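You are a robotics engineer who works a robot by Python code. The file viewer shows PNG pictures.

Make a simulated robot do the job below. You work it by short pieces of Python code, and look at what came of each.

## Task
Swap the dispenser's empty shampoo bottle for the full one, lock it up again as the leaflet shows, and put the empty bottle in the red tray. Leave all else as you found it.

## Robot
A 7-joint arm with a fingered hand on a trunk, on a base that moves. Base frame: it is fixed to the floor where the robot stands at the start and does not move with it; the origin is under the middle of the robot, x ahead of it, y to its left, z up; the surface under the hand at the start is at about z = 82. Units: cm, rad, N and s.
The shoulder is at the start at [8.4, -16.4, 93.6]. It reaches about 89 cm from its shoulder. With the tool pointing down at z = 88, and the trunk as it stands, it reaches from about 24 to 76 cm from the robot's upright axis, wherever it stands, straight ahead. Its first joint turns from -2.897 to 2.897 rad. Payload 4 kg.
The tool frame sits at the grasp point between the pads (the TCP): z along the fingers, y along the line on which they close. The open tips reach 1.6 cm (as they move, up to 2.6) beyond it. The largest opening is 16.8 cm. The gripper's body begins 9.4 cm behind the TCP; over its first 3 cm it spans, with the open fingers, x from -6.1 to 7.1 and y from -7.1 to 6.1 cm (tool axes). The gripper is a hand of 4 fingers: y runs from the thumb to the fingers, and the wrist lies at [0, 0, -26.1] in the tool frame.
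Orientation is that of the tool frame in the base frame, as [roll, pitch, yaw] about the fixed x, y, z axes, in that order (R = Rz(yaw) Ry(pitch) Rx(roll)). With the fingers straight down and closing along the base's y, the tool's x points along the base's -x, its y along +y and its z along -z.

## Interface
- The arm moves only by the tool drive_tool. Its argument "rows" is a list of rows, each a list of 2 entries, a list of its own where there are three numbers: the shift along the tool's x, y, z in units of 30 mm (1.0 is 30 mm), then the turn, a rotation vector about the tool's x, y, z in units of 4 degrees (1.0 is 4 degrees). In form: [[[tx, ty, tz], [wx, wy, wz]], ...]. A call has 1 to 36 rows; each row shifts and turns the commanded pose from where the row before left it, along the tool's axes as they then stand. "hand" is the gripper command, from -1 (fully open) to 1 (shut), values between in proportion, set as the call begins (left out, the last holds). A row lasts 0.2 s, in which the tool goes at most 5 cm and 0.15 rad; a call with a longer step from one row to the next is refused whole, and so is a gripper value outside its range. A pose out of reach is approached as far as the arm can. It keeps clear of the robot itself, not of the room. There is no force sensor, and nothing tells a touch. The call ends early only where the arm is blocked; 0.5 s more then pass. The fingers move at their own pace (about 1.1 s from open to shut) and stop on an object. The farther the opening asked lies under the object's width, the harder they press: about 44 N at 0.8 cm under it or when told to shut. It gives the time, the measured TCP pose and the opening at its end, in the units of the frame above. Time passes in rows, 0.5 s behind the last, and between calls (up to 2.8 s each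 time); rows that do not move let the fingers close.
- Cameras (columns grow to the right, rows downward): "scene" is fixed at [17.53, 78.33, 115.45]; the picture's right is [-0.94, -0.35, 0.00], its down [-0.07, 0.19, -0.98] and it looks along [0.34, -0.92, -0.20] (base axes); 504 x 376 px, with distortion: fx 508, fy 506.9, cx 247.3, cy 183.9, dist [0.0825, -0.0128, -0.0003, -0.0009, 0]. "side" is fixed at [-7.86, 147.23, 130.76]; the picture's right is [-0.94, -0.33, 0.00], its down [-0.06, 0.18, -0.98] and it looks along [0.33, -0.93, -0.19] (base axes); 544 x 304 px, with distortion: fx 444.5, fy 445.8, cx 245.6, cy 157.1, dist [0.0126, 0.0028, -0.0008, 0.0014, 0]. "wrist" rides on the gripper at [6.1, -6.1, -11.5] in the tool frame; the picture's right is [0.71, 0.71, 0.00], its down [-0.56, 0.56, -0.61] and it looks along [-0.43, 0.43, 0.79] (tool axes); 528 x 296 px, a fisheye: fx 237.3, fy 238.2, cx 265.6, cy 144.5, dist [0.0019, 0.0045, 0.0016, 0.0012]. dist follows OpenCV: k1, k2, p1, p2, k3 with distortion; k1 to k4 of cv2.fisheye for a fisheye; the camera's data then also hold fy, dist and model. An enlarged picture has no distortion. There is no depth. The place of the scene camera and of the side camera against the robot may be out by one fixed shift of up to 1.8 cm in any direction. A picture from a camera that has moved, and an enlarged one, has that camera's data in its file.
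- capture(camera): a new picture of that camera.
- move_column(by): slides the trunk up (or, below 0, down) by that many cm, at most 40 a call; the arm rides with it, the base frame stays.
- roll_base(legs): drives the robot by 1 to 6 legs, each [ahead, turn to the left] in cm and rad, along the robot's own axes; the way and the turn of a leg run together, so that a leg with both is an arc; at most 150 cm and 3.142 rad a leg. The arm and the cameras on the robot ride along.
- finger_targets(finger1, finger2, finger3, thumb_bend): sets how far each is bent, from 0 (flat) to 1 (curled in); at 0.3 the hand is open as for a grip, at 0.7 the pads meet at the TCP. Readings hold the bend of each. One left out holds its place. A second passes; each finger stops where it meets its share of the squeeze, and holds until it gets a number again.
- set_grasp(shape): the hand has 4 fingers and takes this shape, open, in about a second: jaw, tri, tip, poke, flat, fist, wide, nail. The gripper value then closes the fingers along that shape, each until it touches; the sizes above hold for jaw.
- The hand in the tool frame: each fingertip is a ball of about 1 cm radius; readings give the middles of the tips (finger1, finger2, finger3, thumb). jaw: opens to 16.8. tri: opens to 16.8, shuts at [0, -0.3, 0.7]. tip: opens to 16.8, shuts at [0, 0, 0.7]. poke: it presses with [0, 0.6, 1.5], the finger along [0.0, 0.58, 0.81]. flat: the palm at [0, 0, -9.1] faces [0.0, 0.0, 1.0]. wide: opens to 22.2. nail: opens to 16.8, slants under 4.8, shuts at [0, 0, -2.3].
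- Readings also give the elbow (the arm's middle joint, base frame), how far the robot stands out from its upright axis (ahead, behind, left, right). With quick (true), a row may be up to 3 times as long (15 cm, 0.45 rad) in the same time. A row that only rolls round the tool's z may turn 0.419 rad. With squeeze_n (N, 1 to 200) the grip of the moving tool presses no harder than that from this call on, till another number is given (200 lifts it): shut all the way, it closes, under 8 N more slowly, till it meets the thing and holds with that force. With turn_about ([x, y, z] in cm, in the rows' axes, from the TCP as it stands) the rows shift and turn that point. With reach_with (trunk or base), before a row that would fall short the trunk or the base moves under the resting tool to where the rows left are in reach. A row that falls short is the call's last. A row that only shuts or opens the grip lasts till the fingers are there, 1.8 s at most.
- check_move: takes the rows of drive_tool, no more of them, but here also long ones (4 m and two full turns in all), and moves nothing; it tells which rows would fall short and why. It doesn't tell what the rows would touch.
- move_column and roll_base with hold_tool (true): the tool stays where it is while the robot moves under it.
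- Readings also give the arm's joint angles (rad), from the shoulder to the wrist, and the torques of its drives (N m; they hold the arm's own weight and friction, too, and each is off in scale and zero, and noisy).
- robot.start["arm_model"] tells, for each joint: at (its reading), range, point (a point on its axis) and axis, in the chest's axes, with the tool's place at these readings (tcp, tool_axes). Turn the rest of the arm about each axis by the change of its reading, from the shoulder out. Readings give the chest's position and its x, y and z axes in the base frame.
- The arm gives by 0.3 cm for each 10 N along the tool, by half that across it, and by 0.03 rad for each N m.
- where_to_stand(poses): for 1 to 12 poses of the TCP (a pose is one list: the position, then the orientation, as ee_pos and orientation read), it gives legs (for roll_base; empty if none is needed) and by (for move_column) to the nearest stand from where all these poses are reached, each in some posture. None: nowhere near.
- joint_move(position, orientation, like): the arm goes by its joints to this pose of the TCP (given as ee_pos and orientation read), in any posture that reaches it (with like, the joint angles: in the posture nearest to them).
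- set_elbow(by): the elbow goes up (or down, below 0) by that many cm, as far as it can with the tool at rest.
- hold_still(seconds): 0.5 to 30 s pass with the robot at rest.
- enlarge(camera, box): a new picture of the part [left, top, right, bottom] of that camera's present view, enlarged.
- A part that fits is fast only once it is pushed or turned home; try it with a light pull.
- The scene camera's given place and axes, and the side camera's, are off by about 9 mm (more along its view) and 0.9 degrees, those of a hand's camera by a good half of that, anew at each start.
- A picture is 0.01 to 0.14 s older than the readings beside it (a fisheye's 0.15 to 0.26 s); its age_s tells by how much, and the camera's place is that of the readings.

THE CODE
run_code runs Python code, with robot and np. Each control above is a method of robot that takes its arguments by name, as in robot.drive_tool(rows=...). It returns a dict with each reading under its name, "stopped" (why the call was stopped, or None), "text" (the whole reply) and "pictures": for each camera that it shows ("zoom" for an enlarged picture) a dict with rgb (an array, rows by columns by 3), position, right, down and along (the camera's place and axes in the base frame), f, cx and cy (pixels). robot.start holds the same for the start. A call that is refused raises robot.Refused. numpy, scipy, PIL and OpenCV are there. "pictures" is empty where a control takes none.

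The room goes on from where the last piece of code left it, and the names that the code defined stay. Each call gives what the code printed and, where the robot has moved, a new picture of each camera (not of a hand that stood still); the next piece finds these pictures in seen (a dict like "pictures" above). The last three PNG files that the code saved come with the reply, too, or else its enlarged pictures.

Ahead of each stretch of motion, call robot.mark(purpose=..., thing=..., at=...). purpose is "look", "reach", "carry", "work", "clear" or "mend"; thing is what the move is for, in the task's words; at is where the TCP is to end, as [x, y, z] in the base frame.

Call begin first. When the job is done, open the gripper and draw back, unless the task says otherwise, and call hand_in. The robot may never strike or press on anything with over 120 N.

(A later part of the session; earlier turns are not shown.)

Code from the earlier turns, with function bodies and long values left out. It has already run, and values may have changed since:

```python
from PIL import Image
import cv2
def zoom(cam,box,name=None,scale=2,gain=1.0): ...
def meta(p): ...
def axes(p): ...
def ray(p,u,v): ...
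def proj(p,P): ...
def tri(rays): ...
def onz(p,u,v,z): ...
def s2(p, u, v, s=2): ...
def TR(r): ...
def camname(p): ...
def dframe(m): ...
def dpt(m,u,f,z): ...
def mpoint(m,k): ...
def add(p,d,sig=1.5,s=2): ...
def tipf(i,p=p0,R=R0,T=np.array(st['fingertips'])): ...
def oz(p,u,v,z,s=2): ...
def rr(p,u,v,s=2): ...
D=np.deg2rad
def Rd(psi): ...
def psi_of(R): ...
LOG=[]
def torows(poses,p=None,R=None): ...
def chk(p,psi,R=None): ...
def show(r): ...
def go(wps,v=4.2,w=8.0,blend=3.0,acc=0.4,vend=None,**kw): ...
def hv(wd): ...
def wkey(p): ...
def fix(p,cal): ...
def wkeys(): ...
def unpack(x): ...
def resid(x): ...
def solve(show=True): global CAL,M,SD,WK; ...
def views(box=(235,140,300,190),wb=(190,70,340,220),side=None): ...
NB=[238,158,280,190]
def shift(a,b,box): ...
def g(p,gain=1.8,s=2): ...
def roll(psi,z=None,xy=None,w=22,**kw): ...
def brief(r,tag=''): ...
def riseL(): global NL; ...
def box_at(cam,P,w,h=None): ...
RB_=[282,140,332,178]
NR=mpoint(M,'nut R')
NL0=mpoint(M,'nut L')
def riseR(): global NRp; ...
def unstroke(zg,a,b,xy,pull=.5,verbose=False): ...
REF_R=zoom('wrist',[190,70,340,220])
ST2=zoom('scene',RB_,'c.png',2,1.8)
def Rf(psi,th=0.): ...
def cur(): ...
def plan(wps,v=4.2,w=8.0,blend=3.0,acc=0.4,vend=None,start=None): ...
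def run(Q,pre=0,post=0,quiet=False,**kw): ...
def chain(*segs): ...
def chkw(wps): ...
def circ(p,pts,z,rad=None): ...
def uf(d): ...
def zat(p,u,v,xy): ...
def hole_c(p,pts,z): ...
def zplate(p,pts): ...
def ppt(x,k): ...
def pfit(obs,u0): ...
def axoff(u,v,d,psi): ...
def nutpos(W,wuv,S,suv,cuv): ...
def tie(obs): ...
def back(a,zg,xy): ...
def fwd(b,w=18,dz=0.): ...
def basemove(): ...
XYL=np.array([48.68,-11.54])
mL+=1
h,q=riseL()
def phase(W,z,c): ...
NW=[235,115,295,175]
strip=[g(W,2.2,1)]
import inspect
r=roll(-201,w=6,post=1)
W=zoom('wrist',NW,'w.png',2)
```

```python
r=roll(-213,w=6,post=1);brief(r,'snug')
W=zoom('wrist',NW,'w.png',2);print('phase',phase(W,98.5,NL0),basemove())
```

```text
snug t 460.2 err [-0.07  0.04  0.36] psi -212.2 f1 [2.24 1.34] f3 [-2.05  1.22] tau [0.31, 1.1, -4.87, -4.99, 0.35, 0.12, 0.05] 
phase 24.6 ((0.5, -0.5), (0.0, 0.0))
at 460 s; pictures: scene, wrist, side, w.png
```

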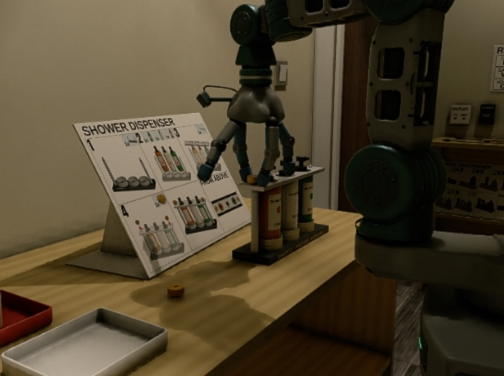

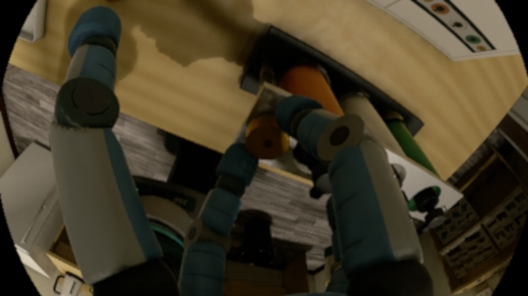

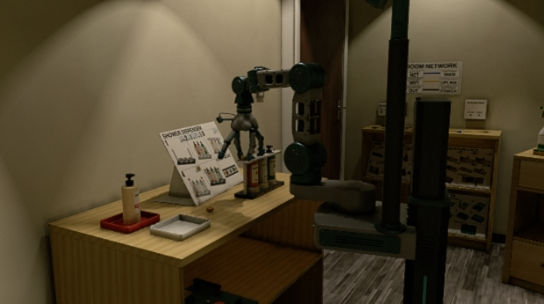

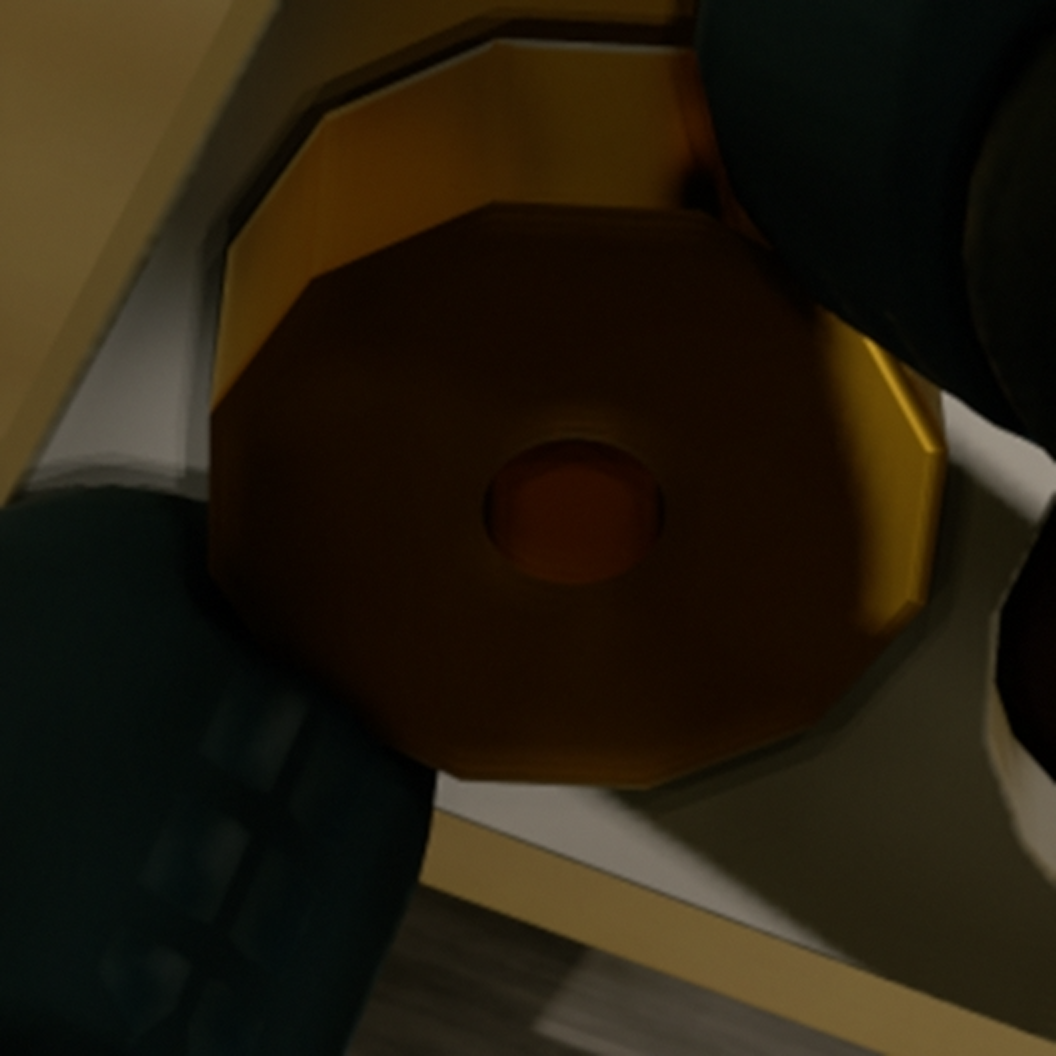

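```python
S=seen['scene'];Sd=seen['side']
bl=oz(S,151,279,81.94,1);br=oz(S,250,226,81.94,1);print(bl,br)
try:
    print(tri([(fix(S,CAL),74,124),(fix(Sd,CAL),159,134)]),tri([(fix(S,CAL),198,112),(fix(Sd,CAL),218,122)]))
except Exception as e: print(e)
for l in LOG:
    if l.get('ee_pos') and l['ee_pos'][2]<88 : print(l['time'],l['ee_pos'],l['orientation'],l['bend'],l['fingertips'][0],l['fingertips'][2])
Z=zoom('scene',[160,278,192,304],'nut.png',2,1.5)
```

```text
[62.315  4.172 81.94 ] [ 57.74  -33.417  81.94 ]
too many values to unpack (expected 2)
129.8 [53.29, 1.89, 84.56] [-3.139, 0.001, 0.523] [0.63, 0.35, 0.63, 0.16] [2.15, 0.0, 1.11] [-2.09, -0.07, 1.02]
130.7 [53.21, 1.96, 84.27] [-3.139, 0.001, 0.523] [0.63, 0.35, 0.63, 0.16] [2.15, 0.0, 1.11] [-2.09, -0.07, 1.02]
132.0 [53.19, 2.0, 84.26] [-3.139, 0.001, 0.523] [0.58, 0.35, 0.59, 0.16] [3.32, 0.01, 0.99] [-3.19, -0.01, 0.88]
244.3 [54.71, 8.96, 84.55] [3.138, -0.003, 2.098] [0.63, 0.35, 0.63, 0.16] [2.11, -0.01, 1.01] [-2.09, -0.06, 1.1]
245.6 [54.91, 8.85, 84.29] [3.138, -0.003, 2.098] [0.63, 0.35, 0.63, 0.16] [2.11, -0.01, 1.01] [-2.09, -0.06, 1.1]
246.8 [54.9, 8.85, 84.31] [3.138, -0.003, 2.098] [0.58, 0.35, 0.59, 0.16] [3.24, 0.0, 0.99] [-3.15, 0.02, 0.98]
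262.9 [44.87, 7.91, 83.92] [3.139, 0.003, 2.135] [0.52, 0.51, 0.51, 0.52] [4.78, -0.03, 0.69] [-4.99, -0.09, 0.63]
264.2 [44.89, 7.83, 83.81] [3.139, 0.001, 2.135] [0.52, 0.51, 0.51, 0.52] [4.78, -0.03, 0.69] [-4.99, 0.0, 0.68]
265.9 [44.9, 7.87, 83.77] [3.137, 0.001, 2.135] [0.45, 0.46, 0.45, 0.45] [6.21, 0.06, 0.71] [-6.19, 0.03, 0.73]
302.8 [44.81, 7.58, 84.69] [-3.141, 0.002, 2.136] [0.45, 0.45, 0.45, 0.45] [6.21, -0.06, 0.7] [-6.19, 0.04, 0.77]
303.8 [44.51, 7.99, 83.83] [3.14, 0.002, 2.136] [0.47, 0.47, 0.47, 0.47] [5.81, 0.06, 0.77] [-5.83, -0.02, 0.68]
304.2 [44.51, 8.01, 83.8] [3.14, 0.002, 2.136] [0.47, 0.47, 0.47, 0.47] [5.81, 0.06, 0.77] [-5.83, -0.02, 0.68]
305.7 [44.4, 8.0, 83.83] [3.14, -0.001, 2.136] [0.51, 0.48, 0.48, 0.51] [4.89, -0.02, 0.72] [-5.44, 0.0, 0.71]
307.4 [44.57, 7.93, 84.33] [3.139, 0.003, 2.136] [0.56, 0.53, 0.53, 0.54] [3.94, 0.07, 0.56] [-4.58, 0.04, 0.59]
308.0 [44.65, 7.97, 84.17] [3.138, -0.001, 2.138] [0.56, 0.53, 0.53, 0.54] [3.94, 0.07, 0.56] [-4.58, 0.04, 0.59]
309.3 [44.58, 8.08, 84.01] [3.138, 0.004, 2.137] [0.5, 0.49, 0.49, 0.5] [5.21, 0.03, 0.69] [-5.29, 0.01, 0.74]
310.2 [44.61, 7.84, 83.87] [3.138, 0.004, 2.137] [0.5, 0.49, 0.49, 0.5] [5.21, 0.03, 0.69] [-5.29, 0.01, 0.74]
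311.7 [44.7, 7.83, 84.01] [3.137, 0.006, 2.137] [0.55, 0.54, 0.54, 0.53] [4.18, -0.05, 0.58] [-4.43, 0.0, 0.64]
313.0 [44.61, 7.92, 84.9] [3.138, 0.004, 2.137] [0.55, 0.54, 0.54, 0.54] [4.18, -0.05, 0.58] [-4.43, 0.0, 0.64]
315.0 [44.62, 7.92, 84.86] [3.138, 0.004, 2.137] [0.55, 0.54, 0.54, 0.54] [4.18, -0.05, 0.58] [-4.43, 0.0, 0.64]
332.8 [53.02, 2.11, 85.99] [3.138, 0.002, 0.528] [0.6, 0.35, 0.6, 0.15] [3.11, 0.04, 0.67] [-3.06, 0.02, 0.59]
334.0 [53.25, 1.9, 84.24] [-3.141, 0.003, 0.265] [0.6, 0.35, 0.6, 0.15] [3.11, 0.04, 0.67] [-3.06, 0.02, 0.59]
334.5 [53.25, 1.88, 84.07] [-3.141, 0.001, 0.265] [0.6, 0.35, 0.6, 0.15] [3.11, 0.04, 0.67] [-3.06, 0.02, 0.59]
337.6 [53.17, 1.93, 86.04] [-3.141, 0.001, 0.265] [0.63, 0.35, 0.63, 0.15] [2.06, 0.05, 1.05] [-2.1, -0.03, 1.21]
at 460 s; pictures: nut.png
```

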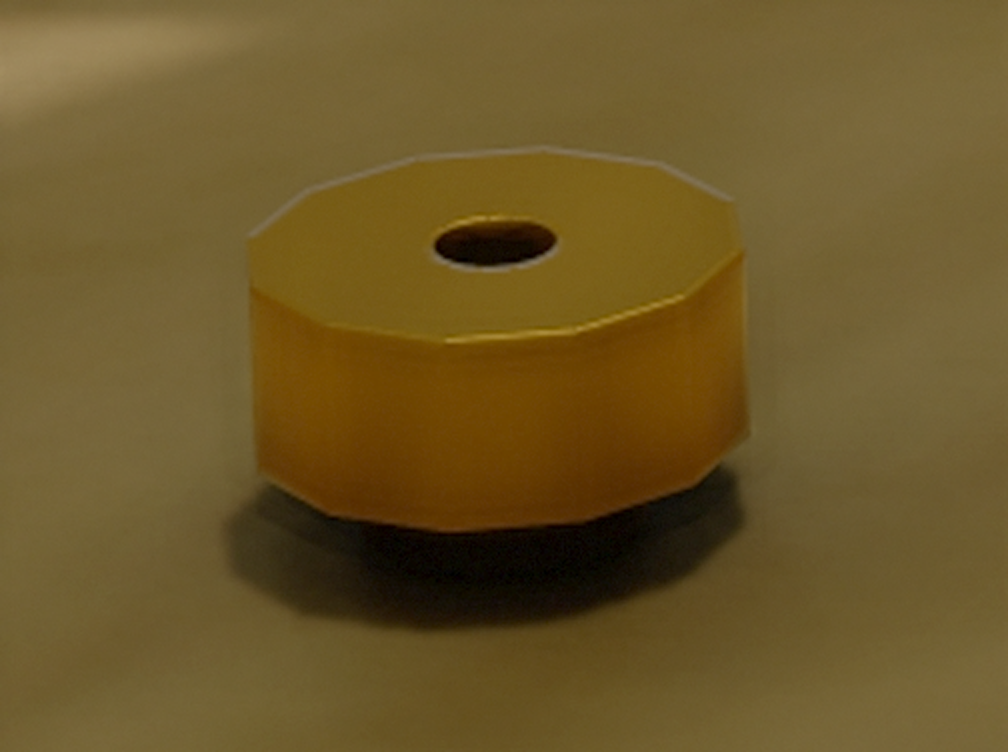

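```python
robot.mark(purpose='clear',thing='left thumb nut',at=[48.68,-11.54,103])
robot.finger_targets(finger1=0.6,finger3=0.6)
robot.mark(purpose='reach',thing='right thumb nut',at=[54.78,8.95,84.1])
r=go([(48.68,-11.54,103.2,-200),(51.5,-1,102,-115),(54.78,8.95,94,-60),(54.78,8.95,85.85,-60)],w=8.3,blend=2.5,post=1,squeeze_n=15)
Wp=zoom('wrist',[190,70,340,220],'w.png',2,1.3)
```

```text
t 466.4 pos [54.59, 9.1, 86.06] psi -59.97 ori [3.141, -0.005, 2.095] w 10.18 stopped None
  tips [[2.94, 0.04, 0.71], [-0.01, 8.29, 0.6], [-3.05, -0.03, 0.72], [-0.02, -11.18, -0.36]] bend [0.6, 0.35, 0.6, 0.15]
  q [0.03, -0.314, 0.188, 2.035, -0.005, 0.918, -0.234] tau [-0.28, -0.22, -9.93, -5.86, -0.11, 0.04, -0.06] trunk [-50.0, 9.0]
  cmd [ 54.78   8.95  85.85 -60.     0.  ] err [-0.19  0.15  0.21] rot err [0.005 0.002 0.001] rows 23
at 466 s; pictures: scene, wrist, side, w.png
```

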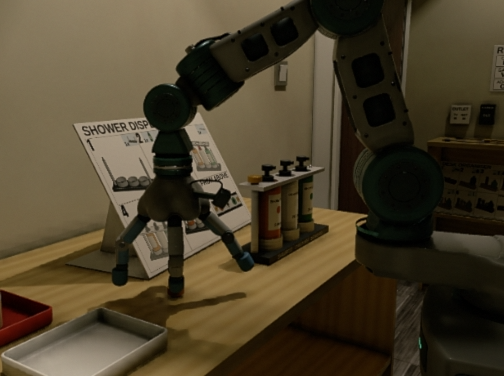

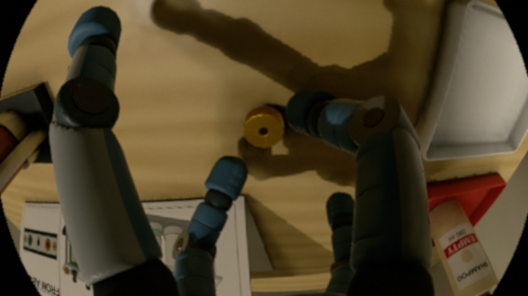

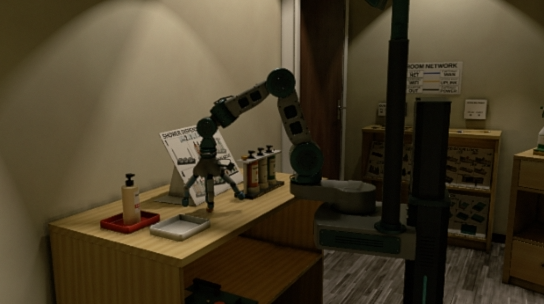

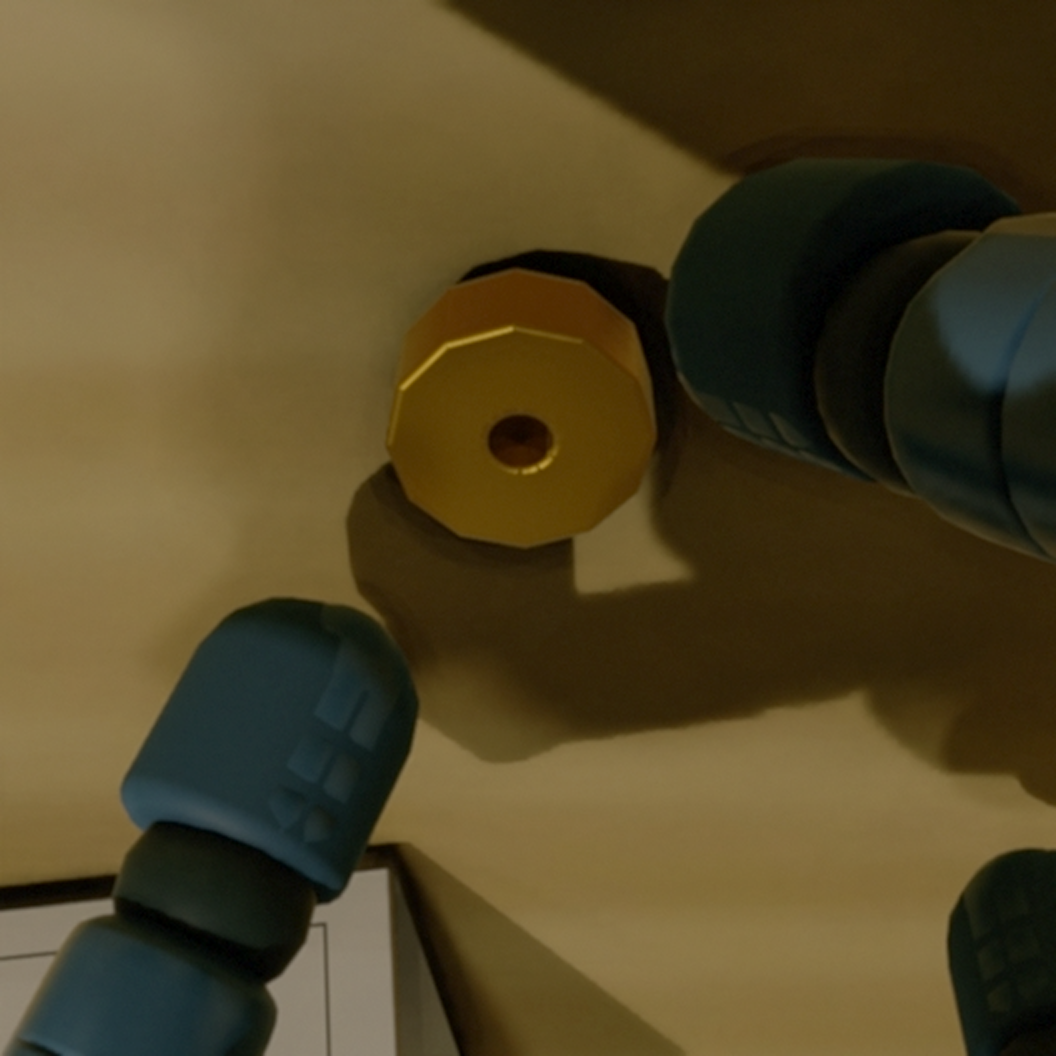

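```python
c=oz(Wp,521,441,83.574);print(c, np.array(r['ee_pos'][:2])+axoff(521,441,86.06-83.574,-60))
cs=[(514,328),(445,346),(397,391),(388,447),(525,547),(592,531),(640,492),(656,437),(640,381),(585,342)]
for u,v in cs:
    p=oz(Wp,u,v,83.574)-c;print(round(np.hypot(*p[:2]),2),round(np.degrees(np.arctan2(p[1],p[0]))%30,1))
print(Rd(-60)[:,0],np.degrees(np.arctan2(Rd(-60)[1,0],Rd(-60)[0,0]))%30)
```

```text
[54.753  8.877 83.574] [54.862  8.896]
1.35 17.8
1.36 18.3
1.39 19.0
1.38 18.3
1.4 16.7
1.41 17.9
1.42 17.5
1.39 17.2
1.4 16.6
1.35 17.0
[-0.5    0.866  0.   ] 1.4210854715202004e-14
at 466 s; pictures: none, as the robot has not moved
```

```python
r=go([(54.86,8.84,83.93,-57.5)],v=1.0,post=1)
Wp=zoom('wrist',[190,70,340,220],'w.png',2,1.3)
```

```text
t 467.6 pos [54.79, 8.87, 84.1] psi -57.22 ori [3.138, -0.004, 2.143] w 10.18 stopped None
  tips [[2.94, 0.04, 0.71], [-0.01, 8.29, 0.6], [-3.05, -0.03, 0.72], [-0.02, -11.18, -0.36]] bend [0.6, 0.35, 0.6, 0.15]
  q [0.04, -0.323, 0.236, 2.054, -0.005, 0.853, -0.283] tau [-0.21, -0.31, -9.96, -5.71, -0.12, 0.02, -0.09] trunk [-50.0, 9.0]
  cmd [ 54.86   8.84  83.93 -57.5    0.  ] err [-0.07  0.03  0.17] rot err [ 0.005 -0.001  0.005] rows 5
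at 468 s; pictures: scene, wrist, side, w.png
```

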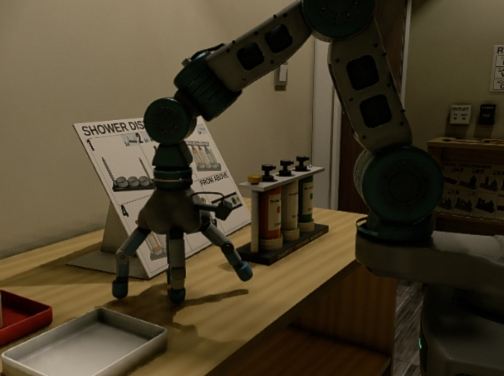

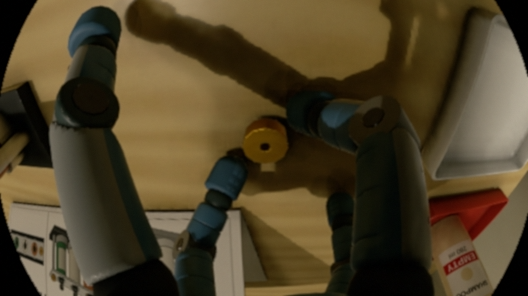

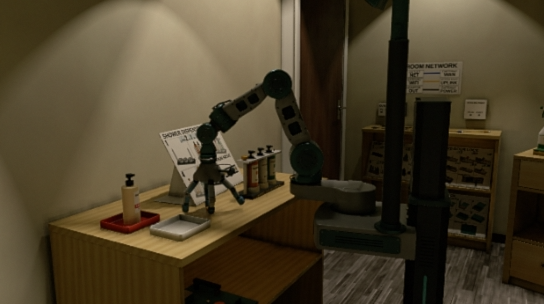

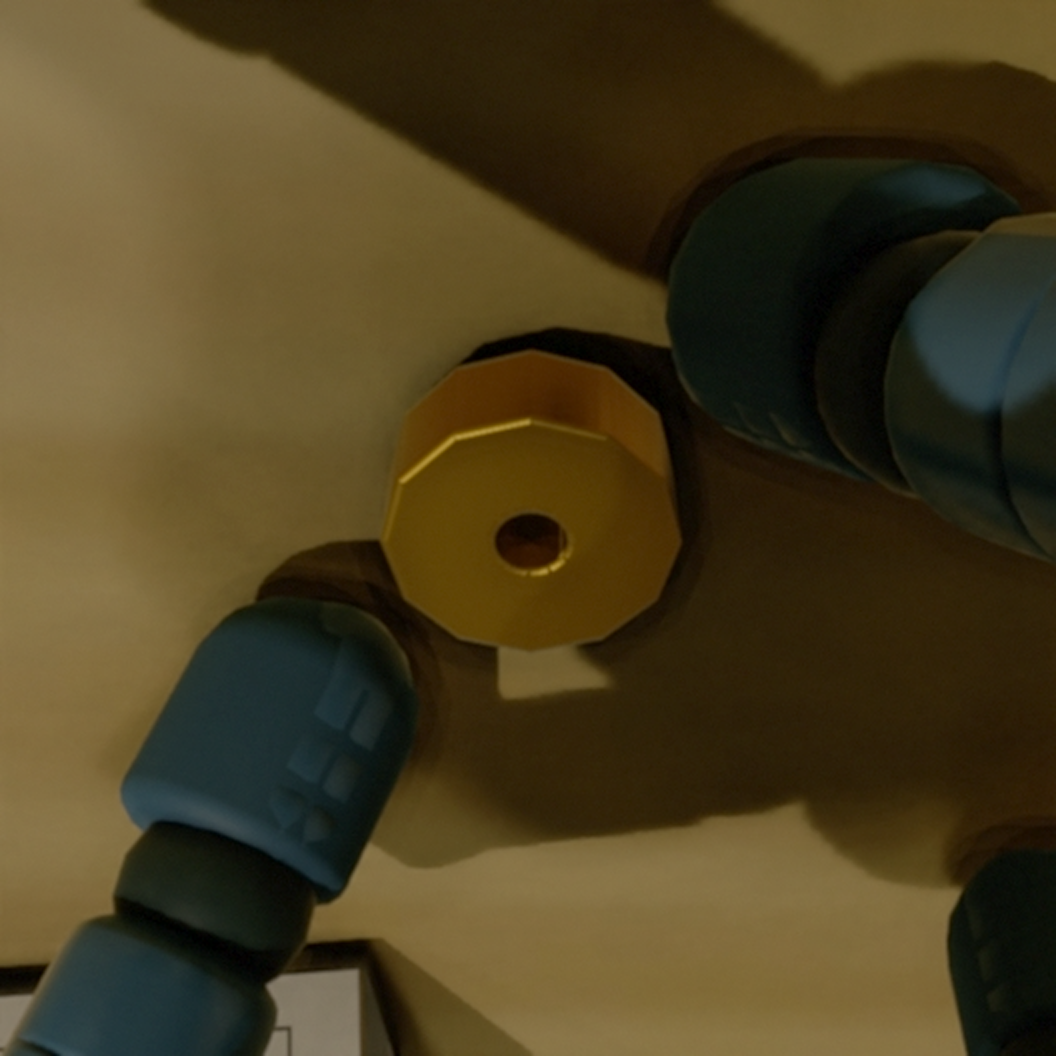

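```python
robot.finger_targets(finger1=0.7,finger3=0.7)
robot.mark(purpose='carry',thing='right thumb nut',at=[43.65,-34.6,99.8])
r=go([(54.8,8.84,86.0,-57.5)],v=1.0,pre=3,post=1)
Wp=zoom('wrist',[190,70,340,220],'w.png',2,1.3)
Z=zoom('side',[195,190,225,215],'s.png',2,1.6)
```

```text
t 470.5 pos [54.66, 8.87, 86.04] psi -57.39 ori [3.141, -0.004, 2.14] w 10.03 stopped None
  tips [[2.06, -0.01, 1.12], [-0.01, 8.29, 0.6], [-2.11, -0.05, 1.21], [-0.02, -11.18, -0.36]] bend [0.63, 0.35, 0.63, 0.15]
  q [0.038, -0.321, 0.188, 2.033, -0.007, 0.92, -0.279] tau [-0.61, 0.03, -9.74, -6.43, -0.18, 0.17, -0.09] trunk [-50.0, 9.0]
  cmd [ 54.8    8.84  86.   -57.5    0.  ] err [-0.14  0.03  0.04] rot err [0.004 0.002 0.002] rows 8
at 471 s; pictures: scene, wrist, side, w.png, s.png
```

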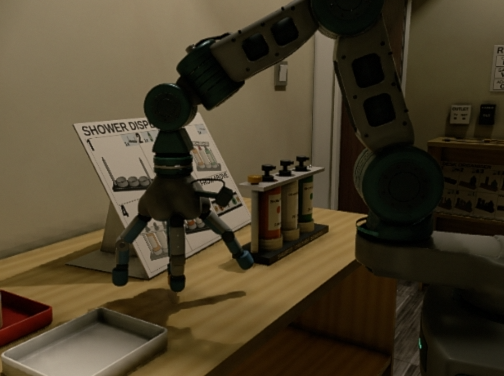

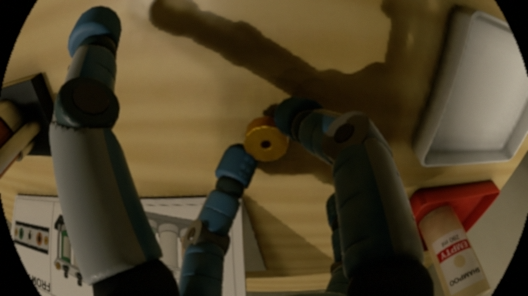

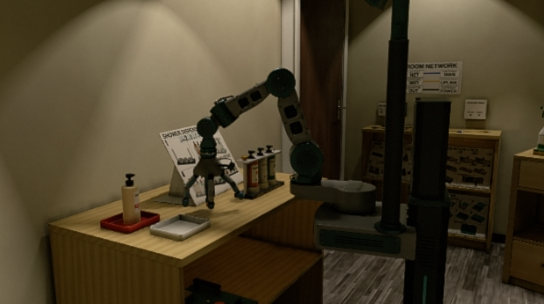

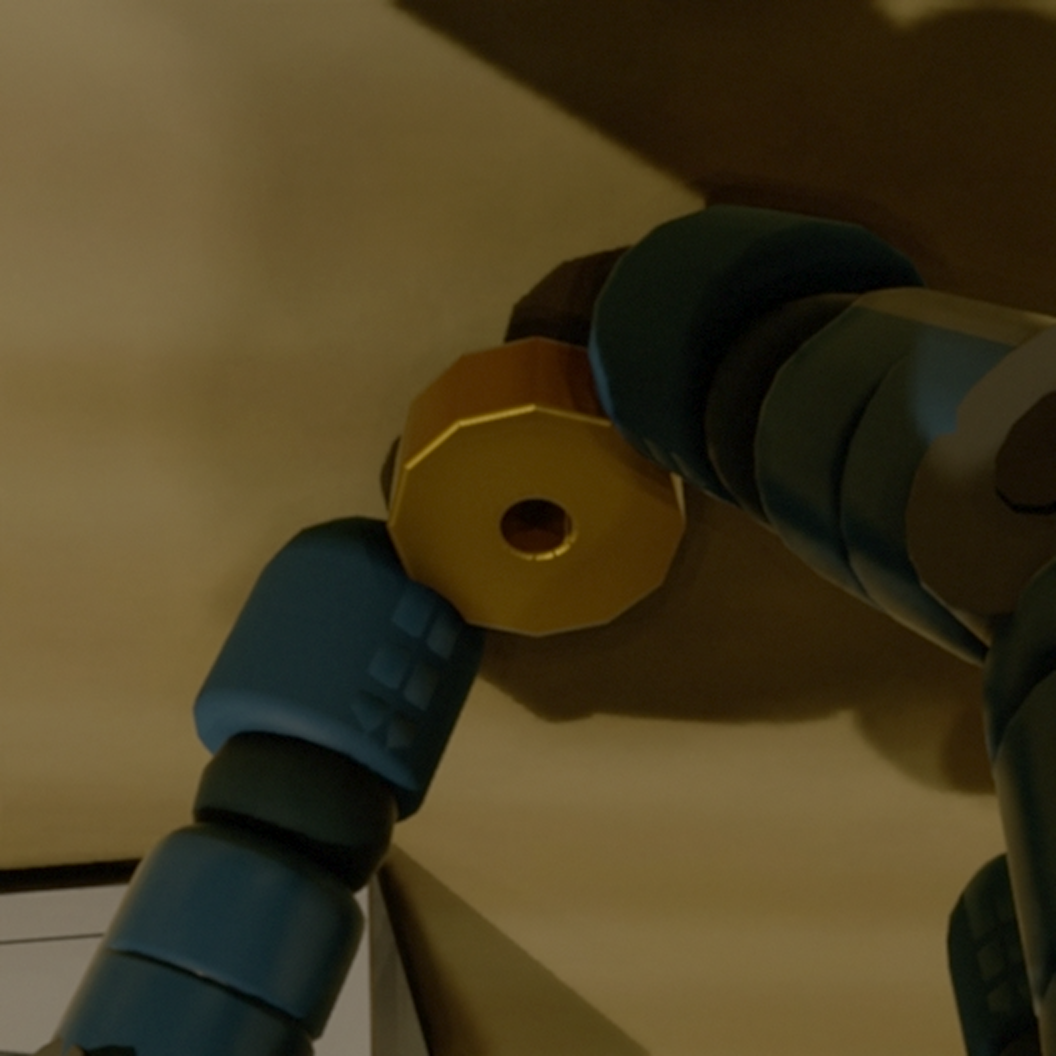

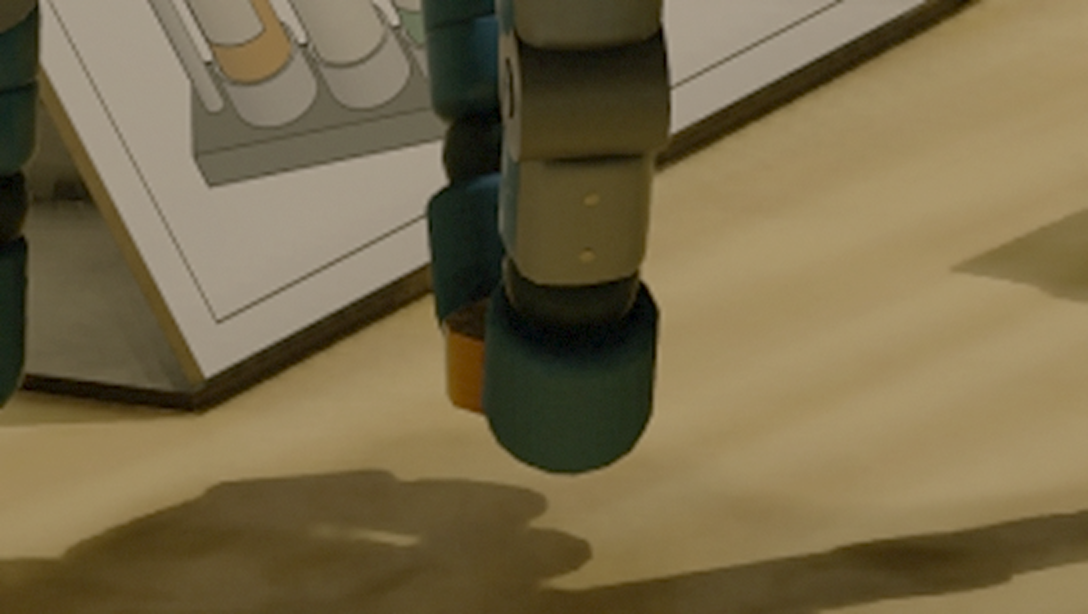

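```python
r=go([(54.3,7.0,104.2,-35),(43.68,-34.62,104.0,34.6),(43.68,-34.62,100.25,34.6)],blend=2.5,vend=0.15,post=2)
Wp=zoom('wrist',[190,70,340,220],'w.png',2,1.3)
Z=zoom('scene',RB_,'s.png',2,1.6)
Image.fromarray(cv2.resize(np.clip((ST2['rgb']/255.)**(1/1.6)*255,0,255).astype(np.uint8),None,fx=2,fy=2,interpolation=cv2.INTER_CUBIC)).save('ref.png')
```

```text
t 474.8 pos [43.71, -34.65, 100.37] psi 34.41 ori [3.136, 0.001, -2.541] w 10.04 stopped None
  tips [[2.06, -0.01, 1.12], [-0.01, 8.29, 0.6], [-2.05, 0.0, 1.27], [-0.02, -11.18, -0.36]] bend [0.63, 0.35, 0.63, 0.15]
  q [1.08, -0.485, 0.14, 1.58, -0.012, 1.426, -2.756] tau [-0.34, -0.14, -10.53, -7.1, -0.05, -0.03, -0.07] trunk [-50.0, 9.0]
  cmd [ 43.68 -34.62 100.25  34.6    0.  ] err [ 0.03 -0.03  0.12] rot err [ 0.005  0.002 -0.003] rows 21
at 475 s; pictures: scene, wrist, side, w.png, s.png, ref.png
```

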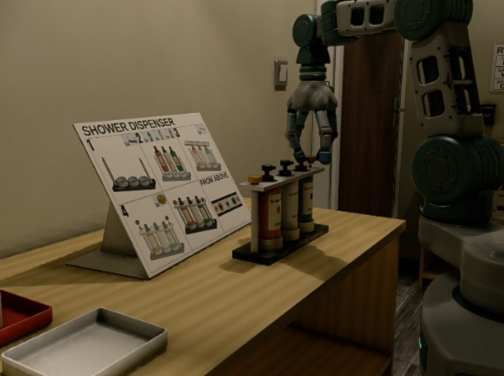

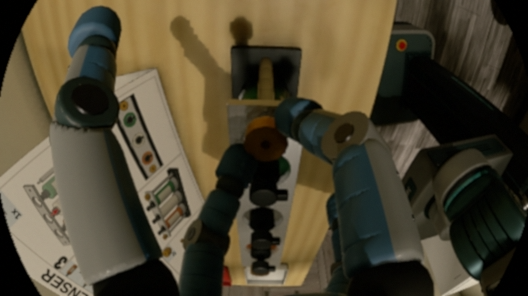

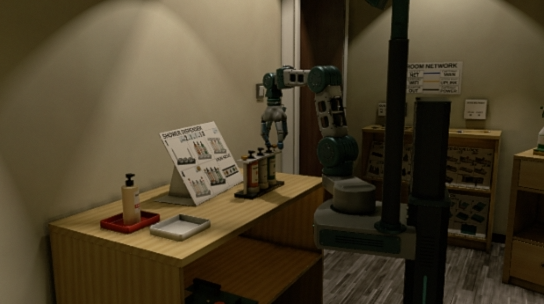

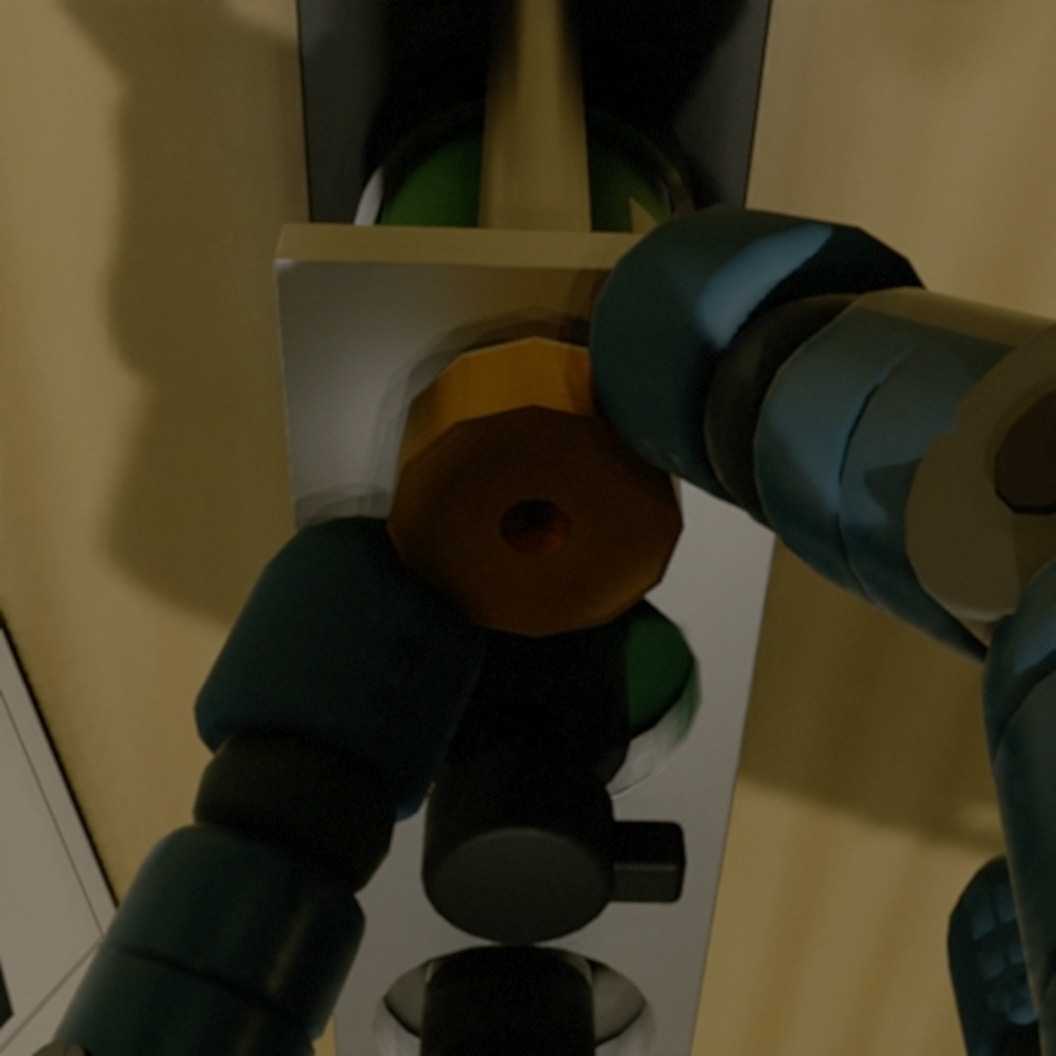

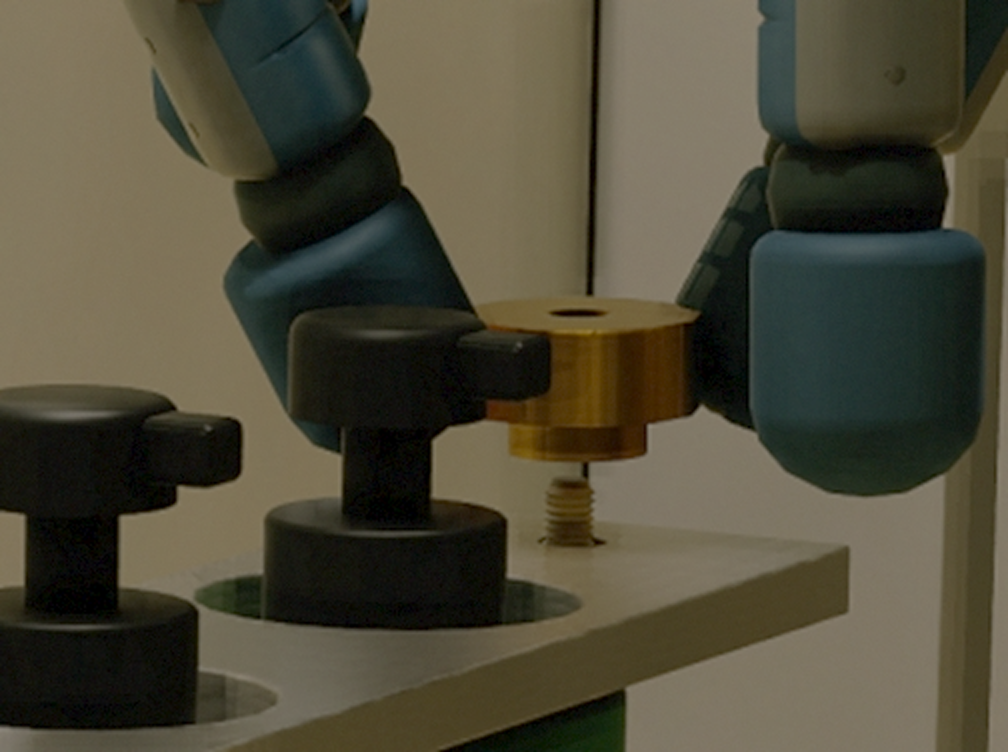

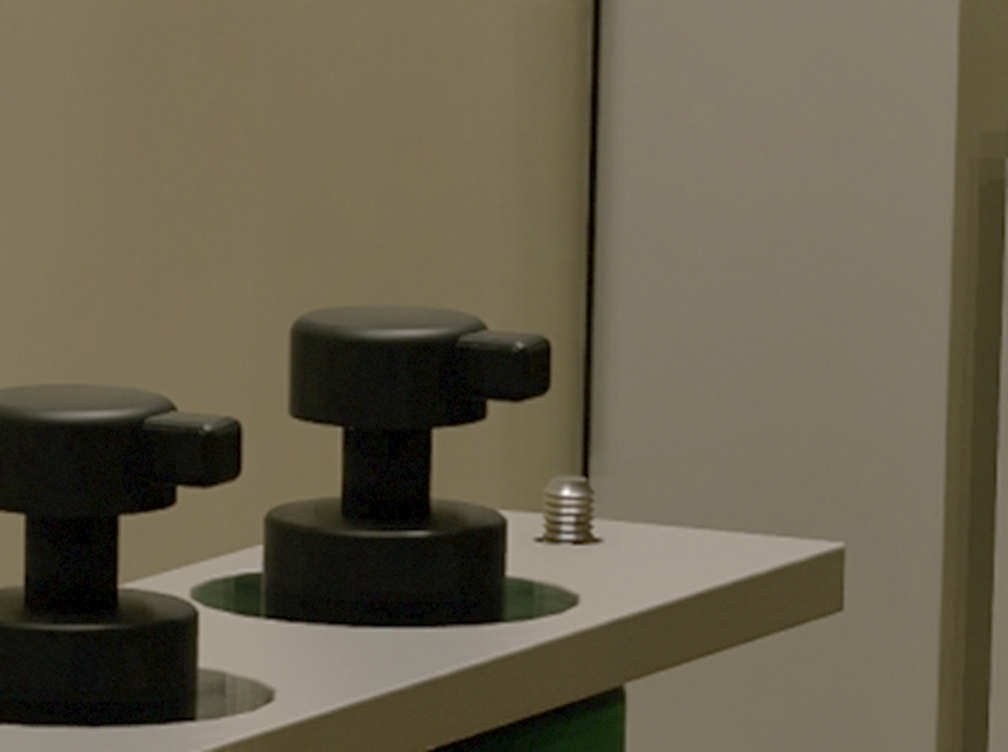

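```python
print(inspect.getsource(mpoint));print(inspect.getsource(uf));print(M)
Wb=zoom('wrist',[220,30,310,120],'wb.png',2,1.5)
print(type(REF_R))
try:
    Image.fromarray(cv2.resize(np.clip((REF_R['rgb']/255.)**(1/1.3)*255,0,255).astype(np.uint8),None,fx=2,fy=2,interpolation=cv2.INTER_CUBIC)).save('ref.png')
    print({k:v for k,v in REF_R.items() if k!='rgb'});print({k:v for k,v in Wp.items() if k!='rgb'})
except Exception as e: print(e)
```

```text
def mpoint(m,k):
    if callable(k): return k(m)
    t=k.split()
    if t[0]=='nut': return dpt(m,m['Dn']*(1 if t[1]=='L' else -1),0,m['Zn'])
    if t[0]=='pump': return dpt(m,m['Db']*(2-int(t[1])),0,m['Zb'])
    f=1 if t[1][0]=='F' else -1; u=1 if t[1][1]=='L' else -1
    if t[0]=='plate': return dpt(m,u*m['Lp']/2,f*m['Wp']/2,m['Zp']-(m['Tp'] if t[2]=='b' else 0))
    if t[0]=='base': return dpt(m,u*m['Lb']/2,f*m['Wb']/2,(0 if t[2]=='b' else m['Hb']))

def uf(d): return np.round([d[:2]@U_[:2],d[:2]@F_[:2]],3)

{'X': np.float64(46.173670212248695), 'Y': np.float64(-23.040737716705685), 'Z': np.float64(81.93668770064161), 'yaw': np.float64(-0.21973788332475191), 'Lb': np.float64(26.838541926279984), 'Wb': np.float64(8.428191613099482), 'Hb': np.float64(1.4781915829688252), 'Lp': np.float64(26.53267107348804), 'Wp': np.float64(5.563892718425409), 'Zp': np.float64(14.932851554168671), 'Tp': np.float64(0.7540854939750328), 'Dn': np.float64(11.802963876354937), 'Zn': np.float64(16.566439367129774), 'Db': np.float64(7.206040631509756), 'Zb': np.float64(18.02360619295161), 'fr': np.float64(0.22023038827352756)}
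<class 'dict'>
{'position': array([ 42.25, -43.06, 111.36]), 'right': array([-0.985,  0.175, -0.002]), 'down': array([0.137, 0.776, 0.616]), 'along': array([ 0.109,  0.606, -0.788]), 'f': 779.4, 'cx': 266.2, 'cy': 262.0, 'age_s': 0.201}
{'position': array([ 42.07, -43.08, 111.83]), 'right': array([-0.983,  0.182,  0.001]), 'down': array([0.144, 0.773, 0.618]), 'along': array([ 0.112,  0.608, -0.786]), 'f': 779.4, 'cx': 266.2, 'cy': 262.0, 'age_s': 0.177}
at 475 s; pictures: wb.png, ref.png
```

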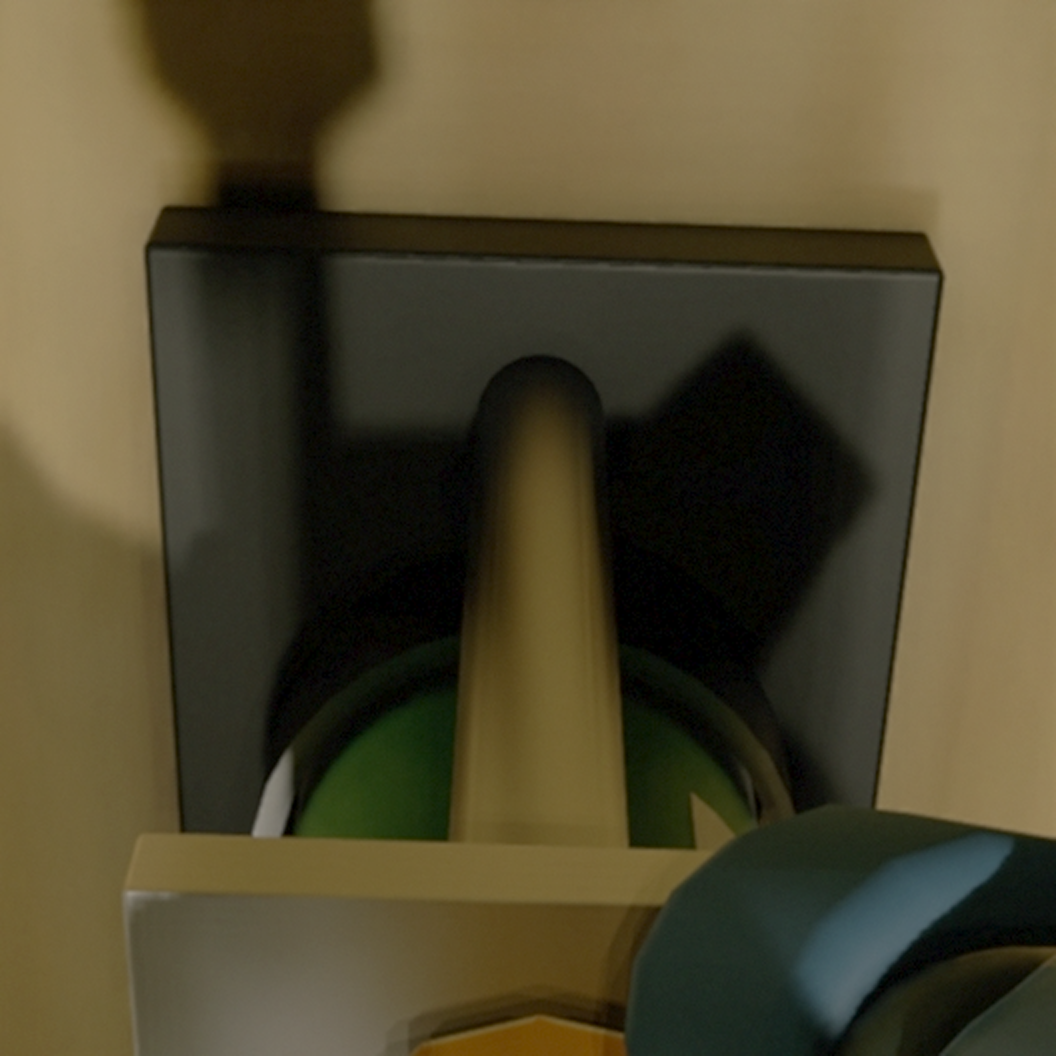

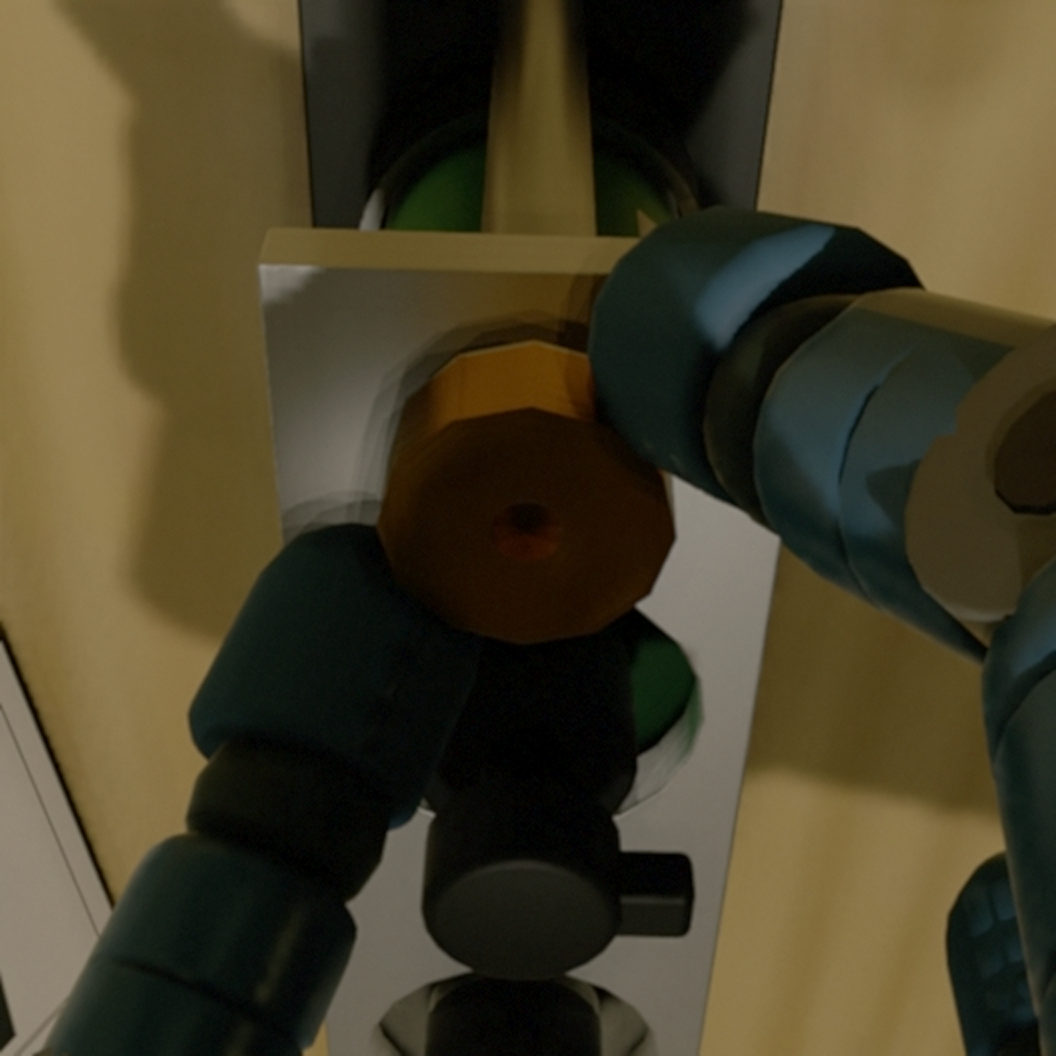

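```python
obs=[(Wb,'base BR t',(147,247)),(Wb,'base FR t',(942,273)),(Wb,'base BR b',(166,206)),(Wb,'base FR b',(926,233)),(Wp,'pump 3',(519,884))]
x,res=tie(obs);print(x,res)
for z in(99.5,99.58,99.66):
    print(z,uf(oz(Wp,536,527,z)-NR))
print('pump now',uf(oz(Wp,519,884,99.96)-mpoint(M,'pump 3')),'plate',uf(oz(Wp,276,260,96.87)-mpoint(M,'plate BR t')))
print('ref: pump',uf(oz(REF_R,521,919,99.96)-mpoint(M,'pump 3')),'plate',uf(oz(REF_R,260,265,96.87)-mpoint(M,'plate BR t')))
for z in(99.0,99.1,99.2):print('ref nut',z,uf(oz(REF_R,527,531,z)-NR))
for l in LOG:
    if 225<l['time']<242: print(l['time'],l['ee_pos'],l['orientation'],l['bend'])
print(Z['f'],riseR())
```

```text
[ 0.015 -0.064  0.044 -0.     0.001 -0.001] [ 1.001 -3.812  0.298  1.908 -1.364 -0.405 -0.605  3.232  0.878 -1.937]
99.5 [-0.042 -0.01 ]
99.58 [-0.105 -0.012]
99.66 [-0.168 -0.015]
pump now [ 0.034 -0.009] plate [0.145 0.077]
ref: pump [ 0.148 -0.077] plate [ 0.059 -0.183]
ref nut 99.0 [ 0.13  -0.233]
ref nut 99.1 [ 0.051 -0.236]
ref nut 99.2 [-0.028 -0.239]
227.8 [43.76, -34.69, 99.7] [3.134, -0.003, -2.535] [0.63, 0.35, 0.63, 0.16]
230.6 [43.67, -34.46, 99.39] [-3.137, 0.003, 2.171] [0.61, 0.35, 0.61, 0.16]
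233.5 [43.78, -34.61, 99.63] [3.139, -0.003, -2.535] [0.63, 0.35, 0.63, 0.16]
236.3 [43.67, -34.64, 99.34] [3.141, 0.003, 2.171] [0.61, 0.35, 0.61, 0.16]
239.3 [43.73, -34.57, 99.76] [-3.141, 0.001, -2.532] [0.63, 0.35, 0.63, 0.16]
5025.2 (np.float64(1.044), 0.95)
at 475 s; pictures: 634_zoom.png
```

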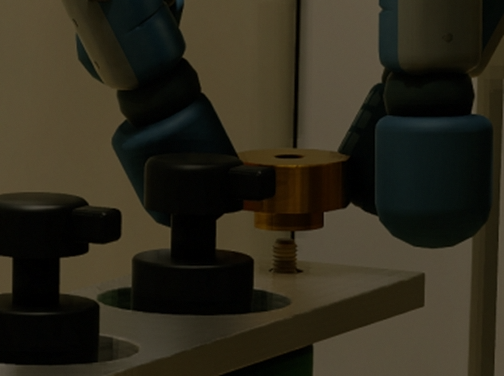

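```python
r=go([(43.73,-34.52,99.93,34.6)],v=0.2,post=1)
Wp=zoom('wrist',[190,70,340,220],'w.png',2,1.3)
Z=zoom('scene',RB_,'s.png',2,1.6);print(riseR())
```

```text
t 475.9 pos [43.87, -34.58, 100.1] psi 34.41 ori [3.138, 0.001, -2.541] w 10.04 stopped None
  tips [[2.06, -0.01, 1.12], [-0.01, 8.29, 0.6], [-2.05, 0.0, 1.27], [-0.02, -11.18, -0.36]] bend [0.63, 0.35, 0.63, 0.15]
  q [1.08, -0.487, 0.138, 1.592, -0.012, 1.415, -2.754] tau [-0.48, -0.1, -10.56, -7.29, -0.1, 0.05, -0.09] trunk [-50.0, 9.0]
  cmd [ 43.73 -34.52  99.93  34.6    0.  ] err [ 0.14 -0.06  0.17] rot err [ 0.004  0.001 -0.003] rows 5
(np.float64(0.712), 0.98)
at 476 s; pictures: scene, wrist, side, w.png, s.png
```

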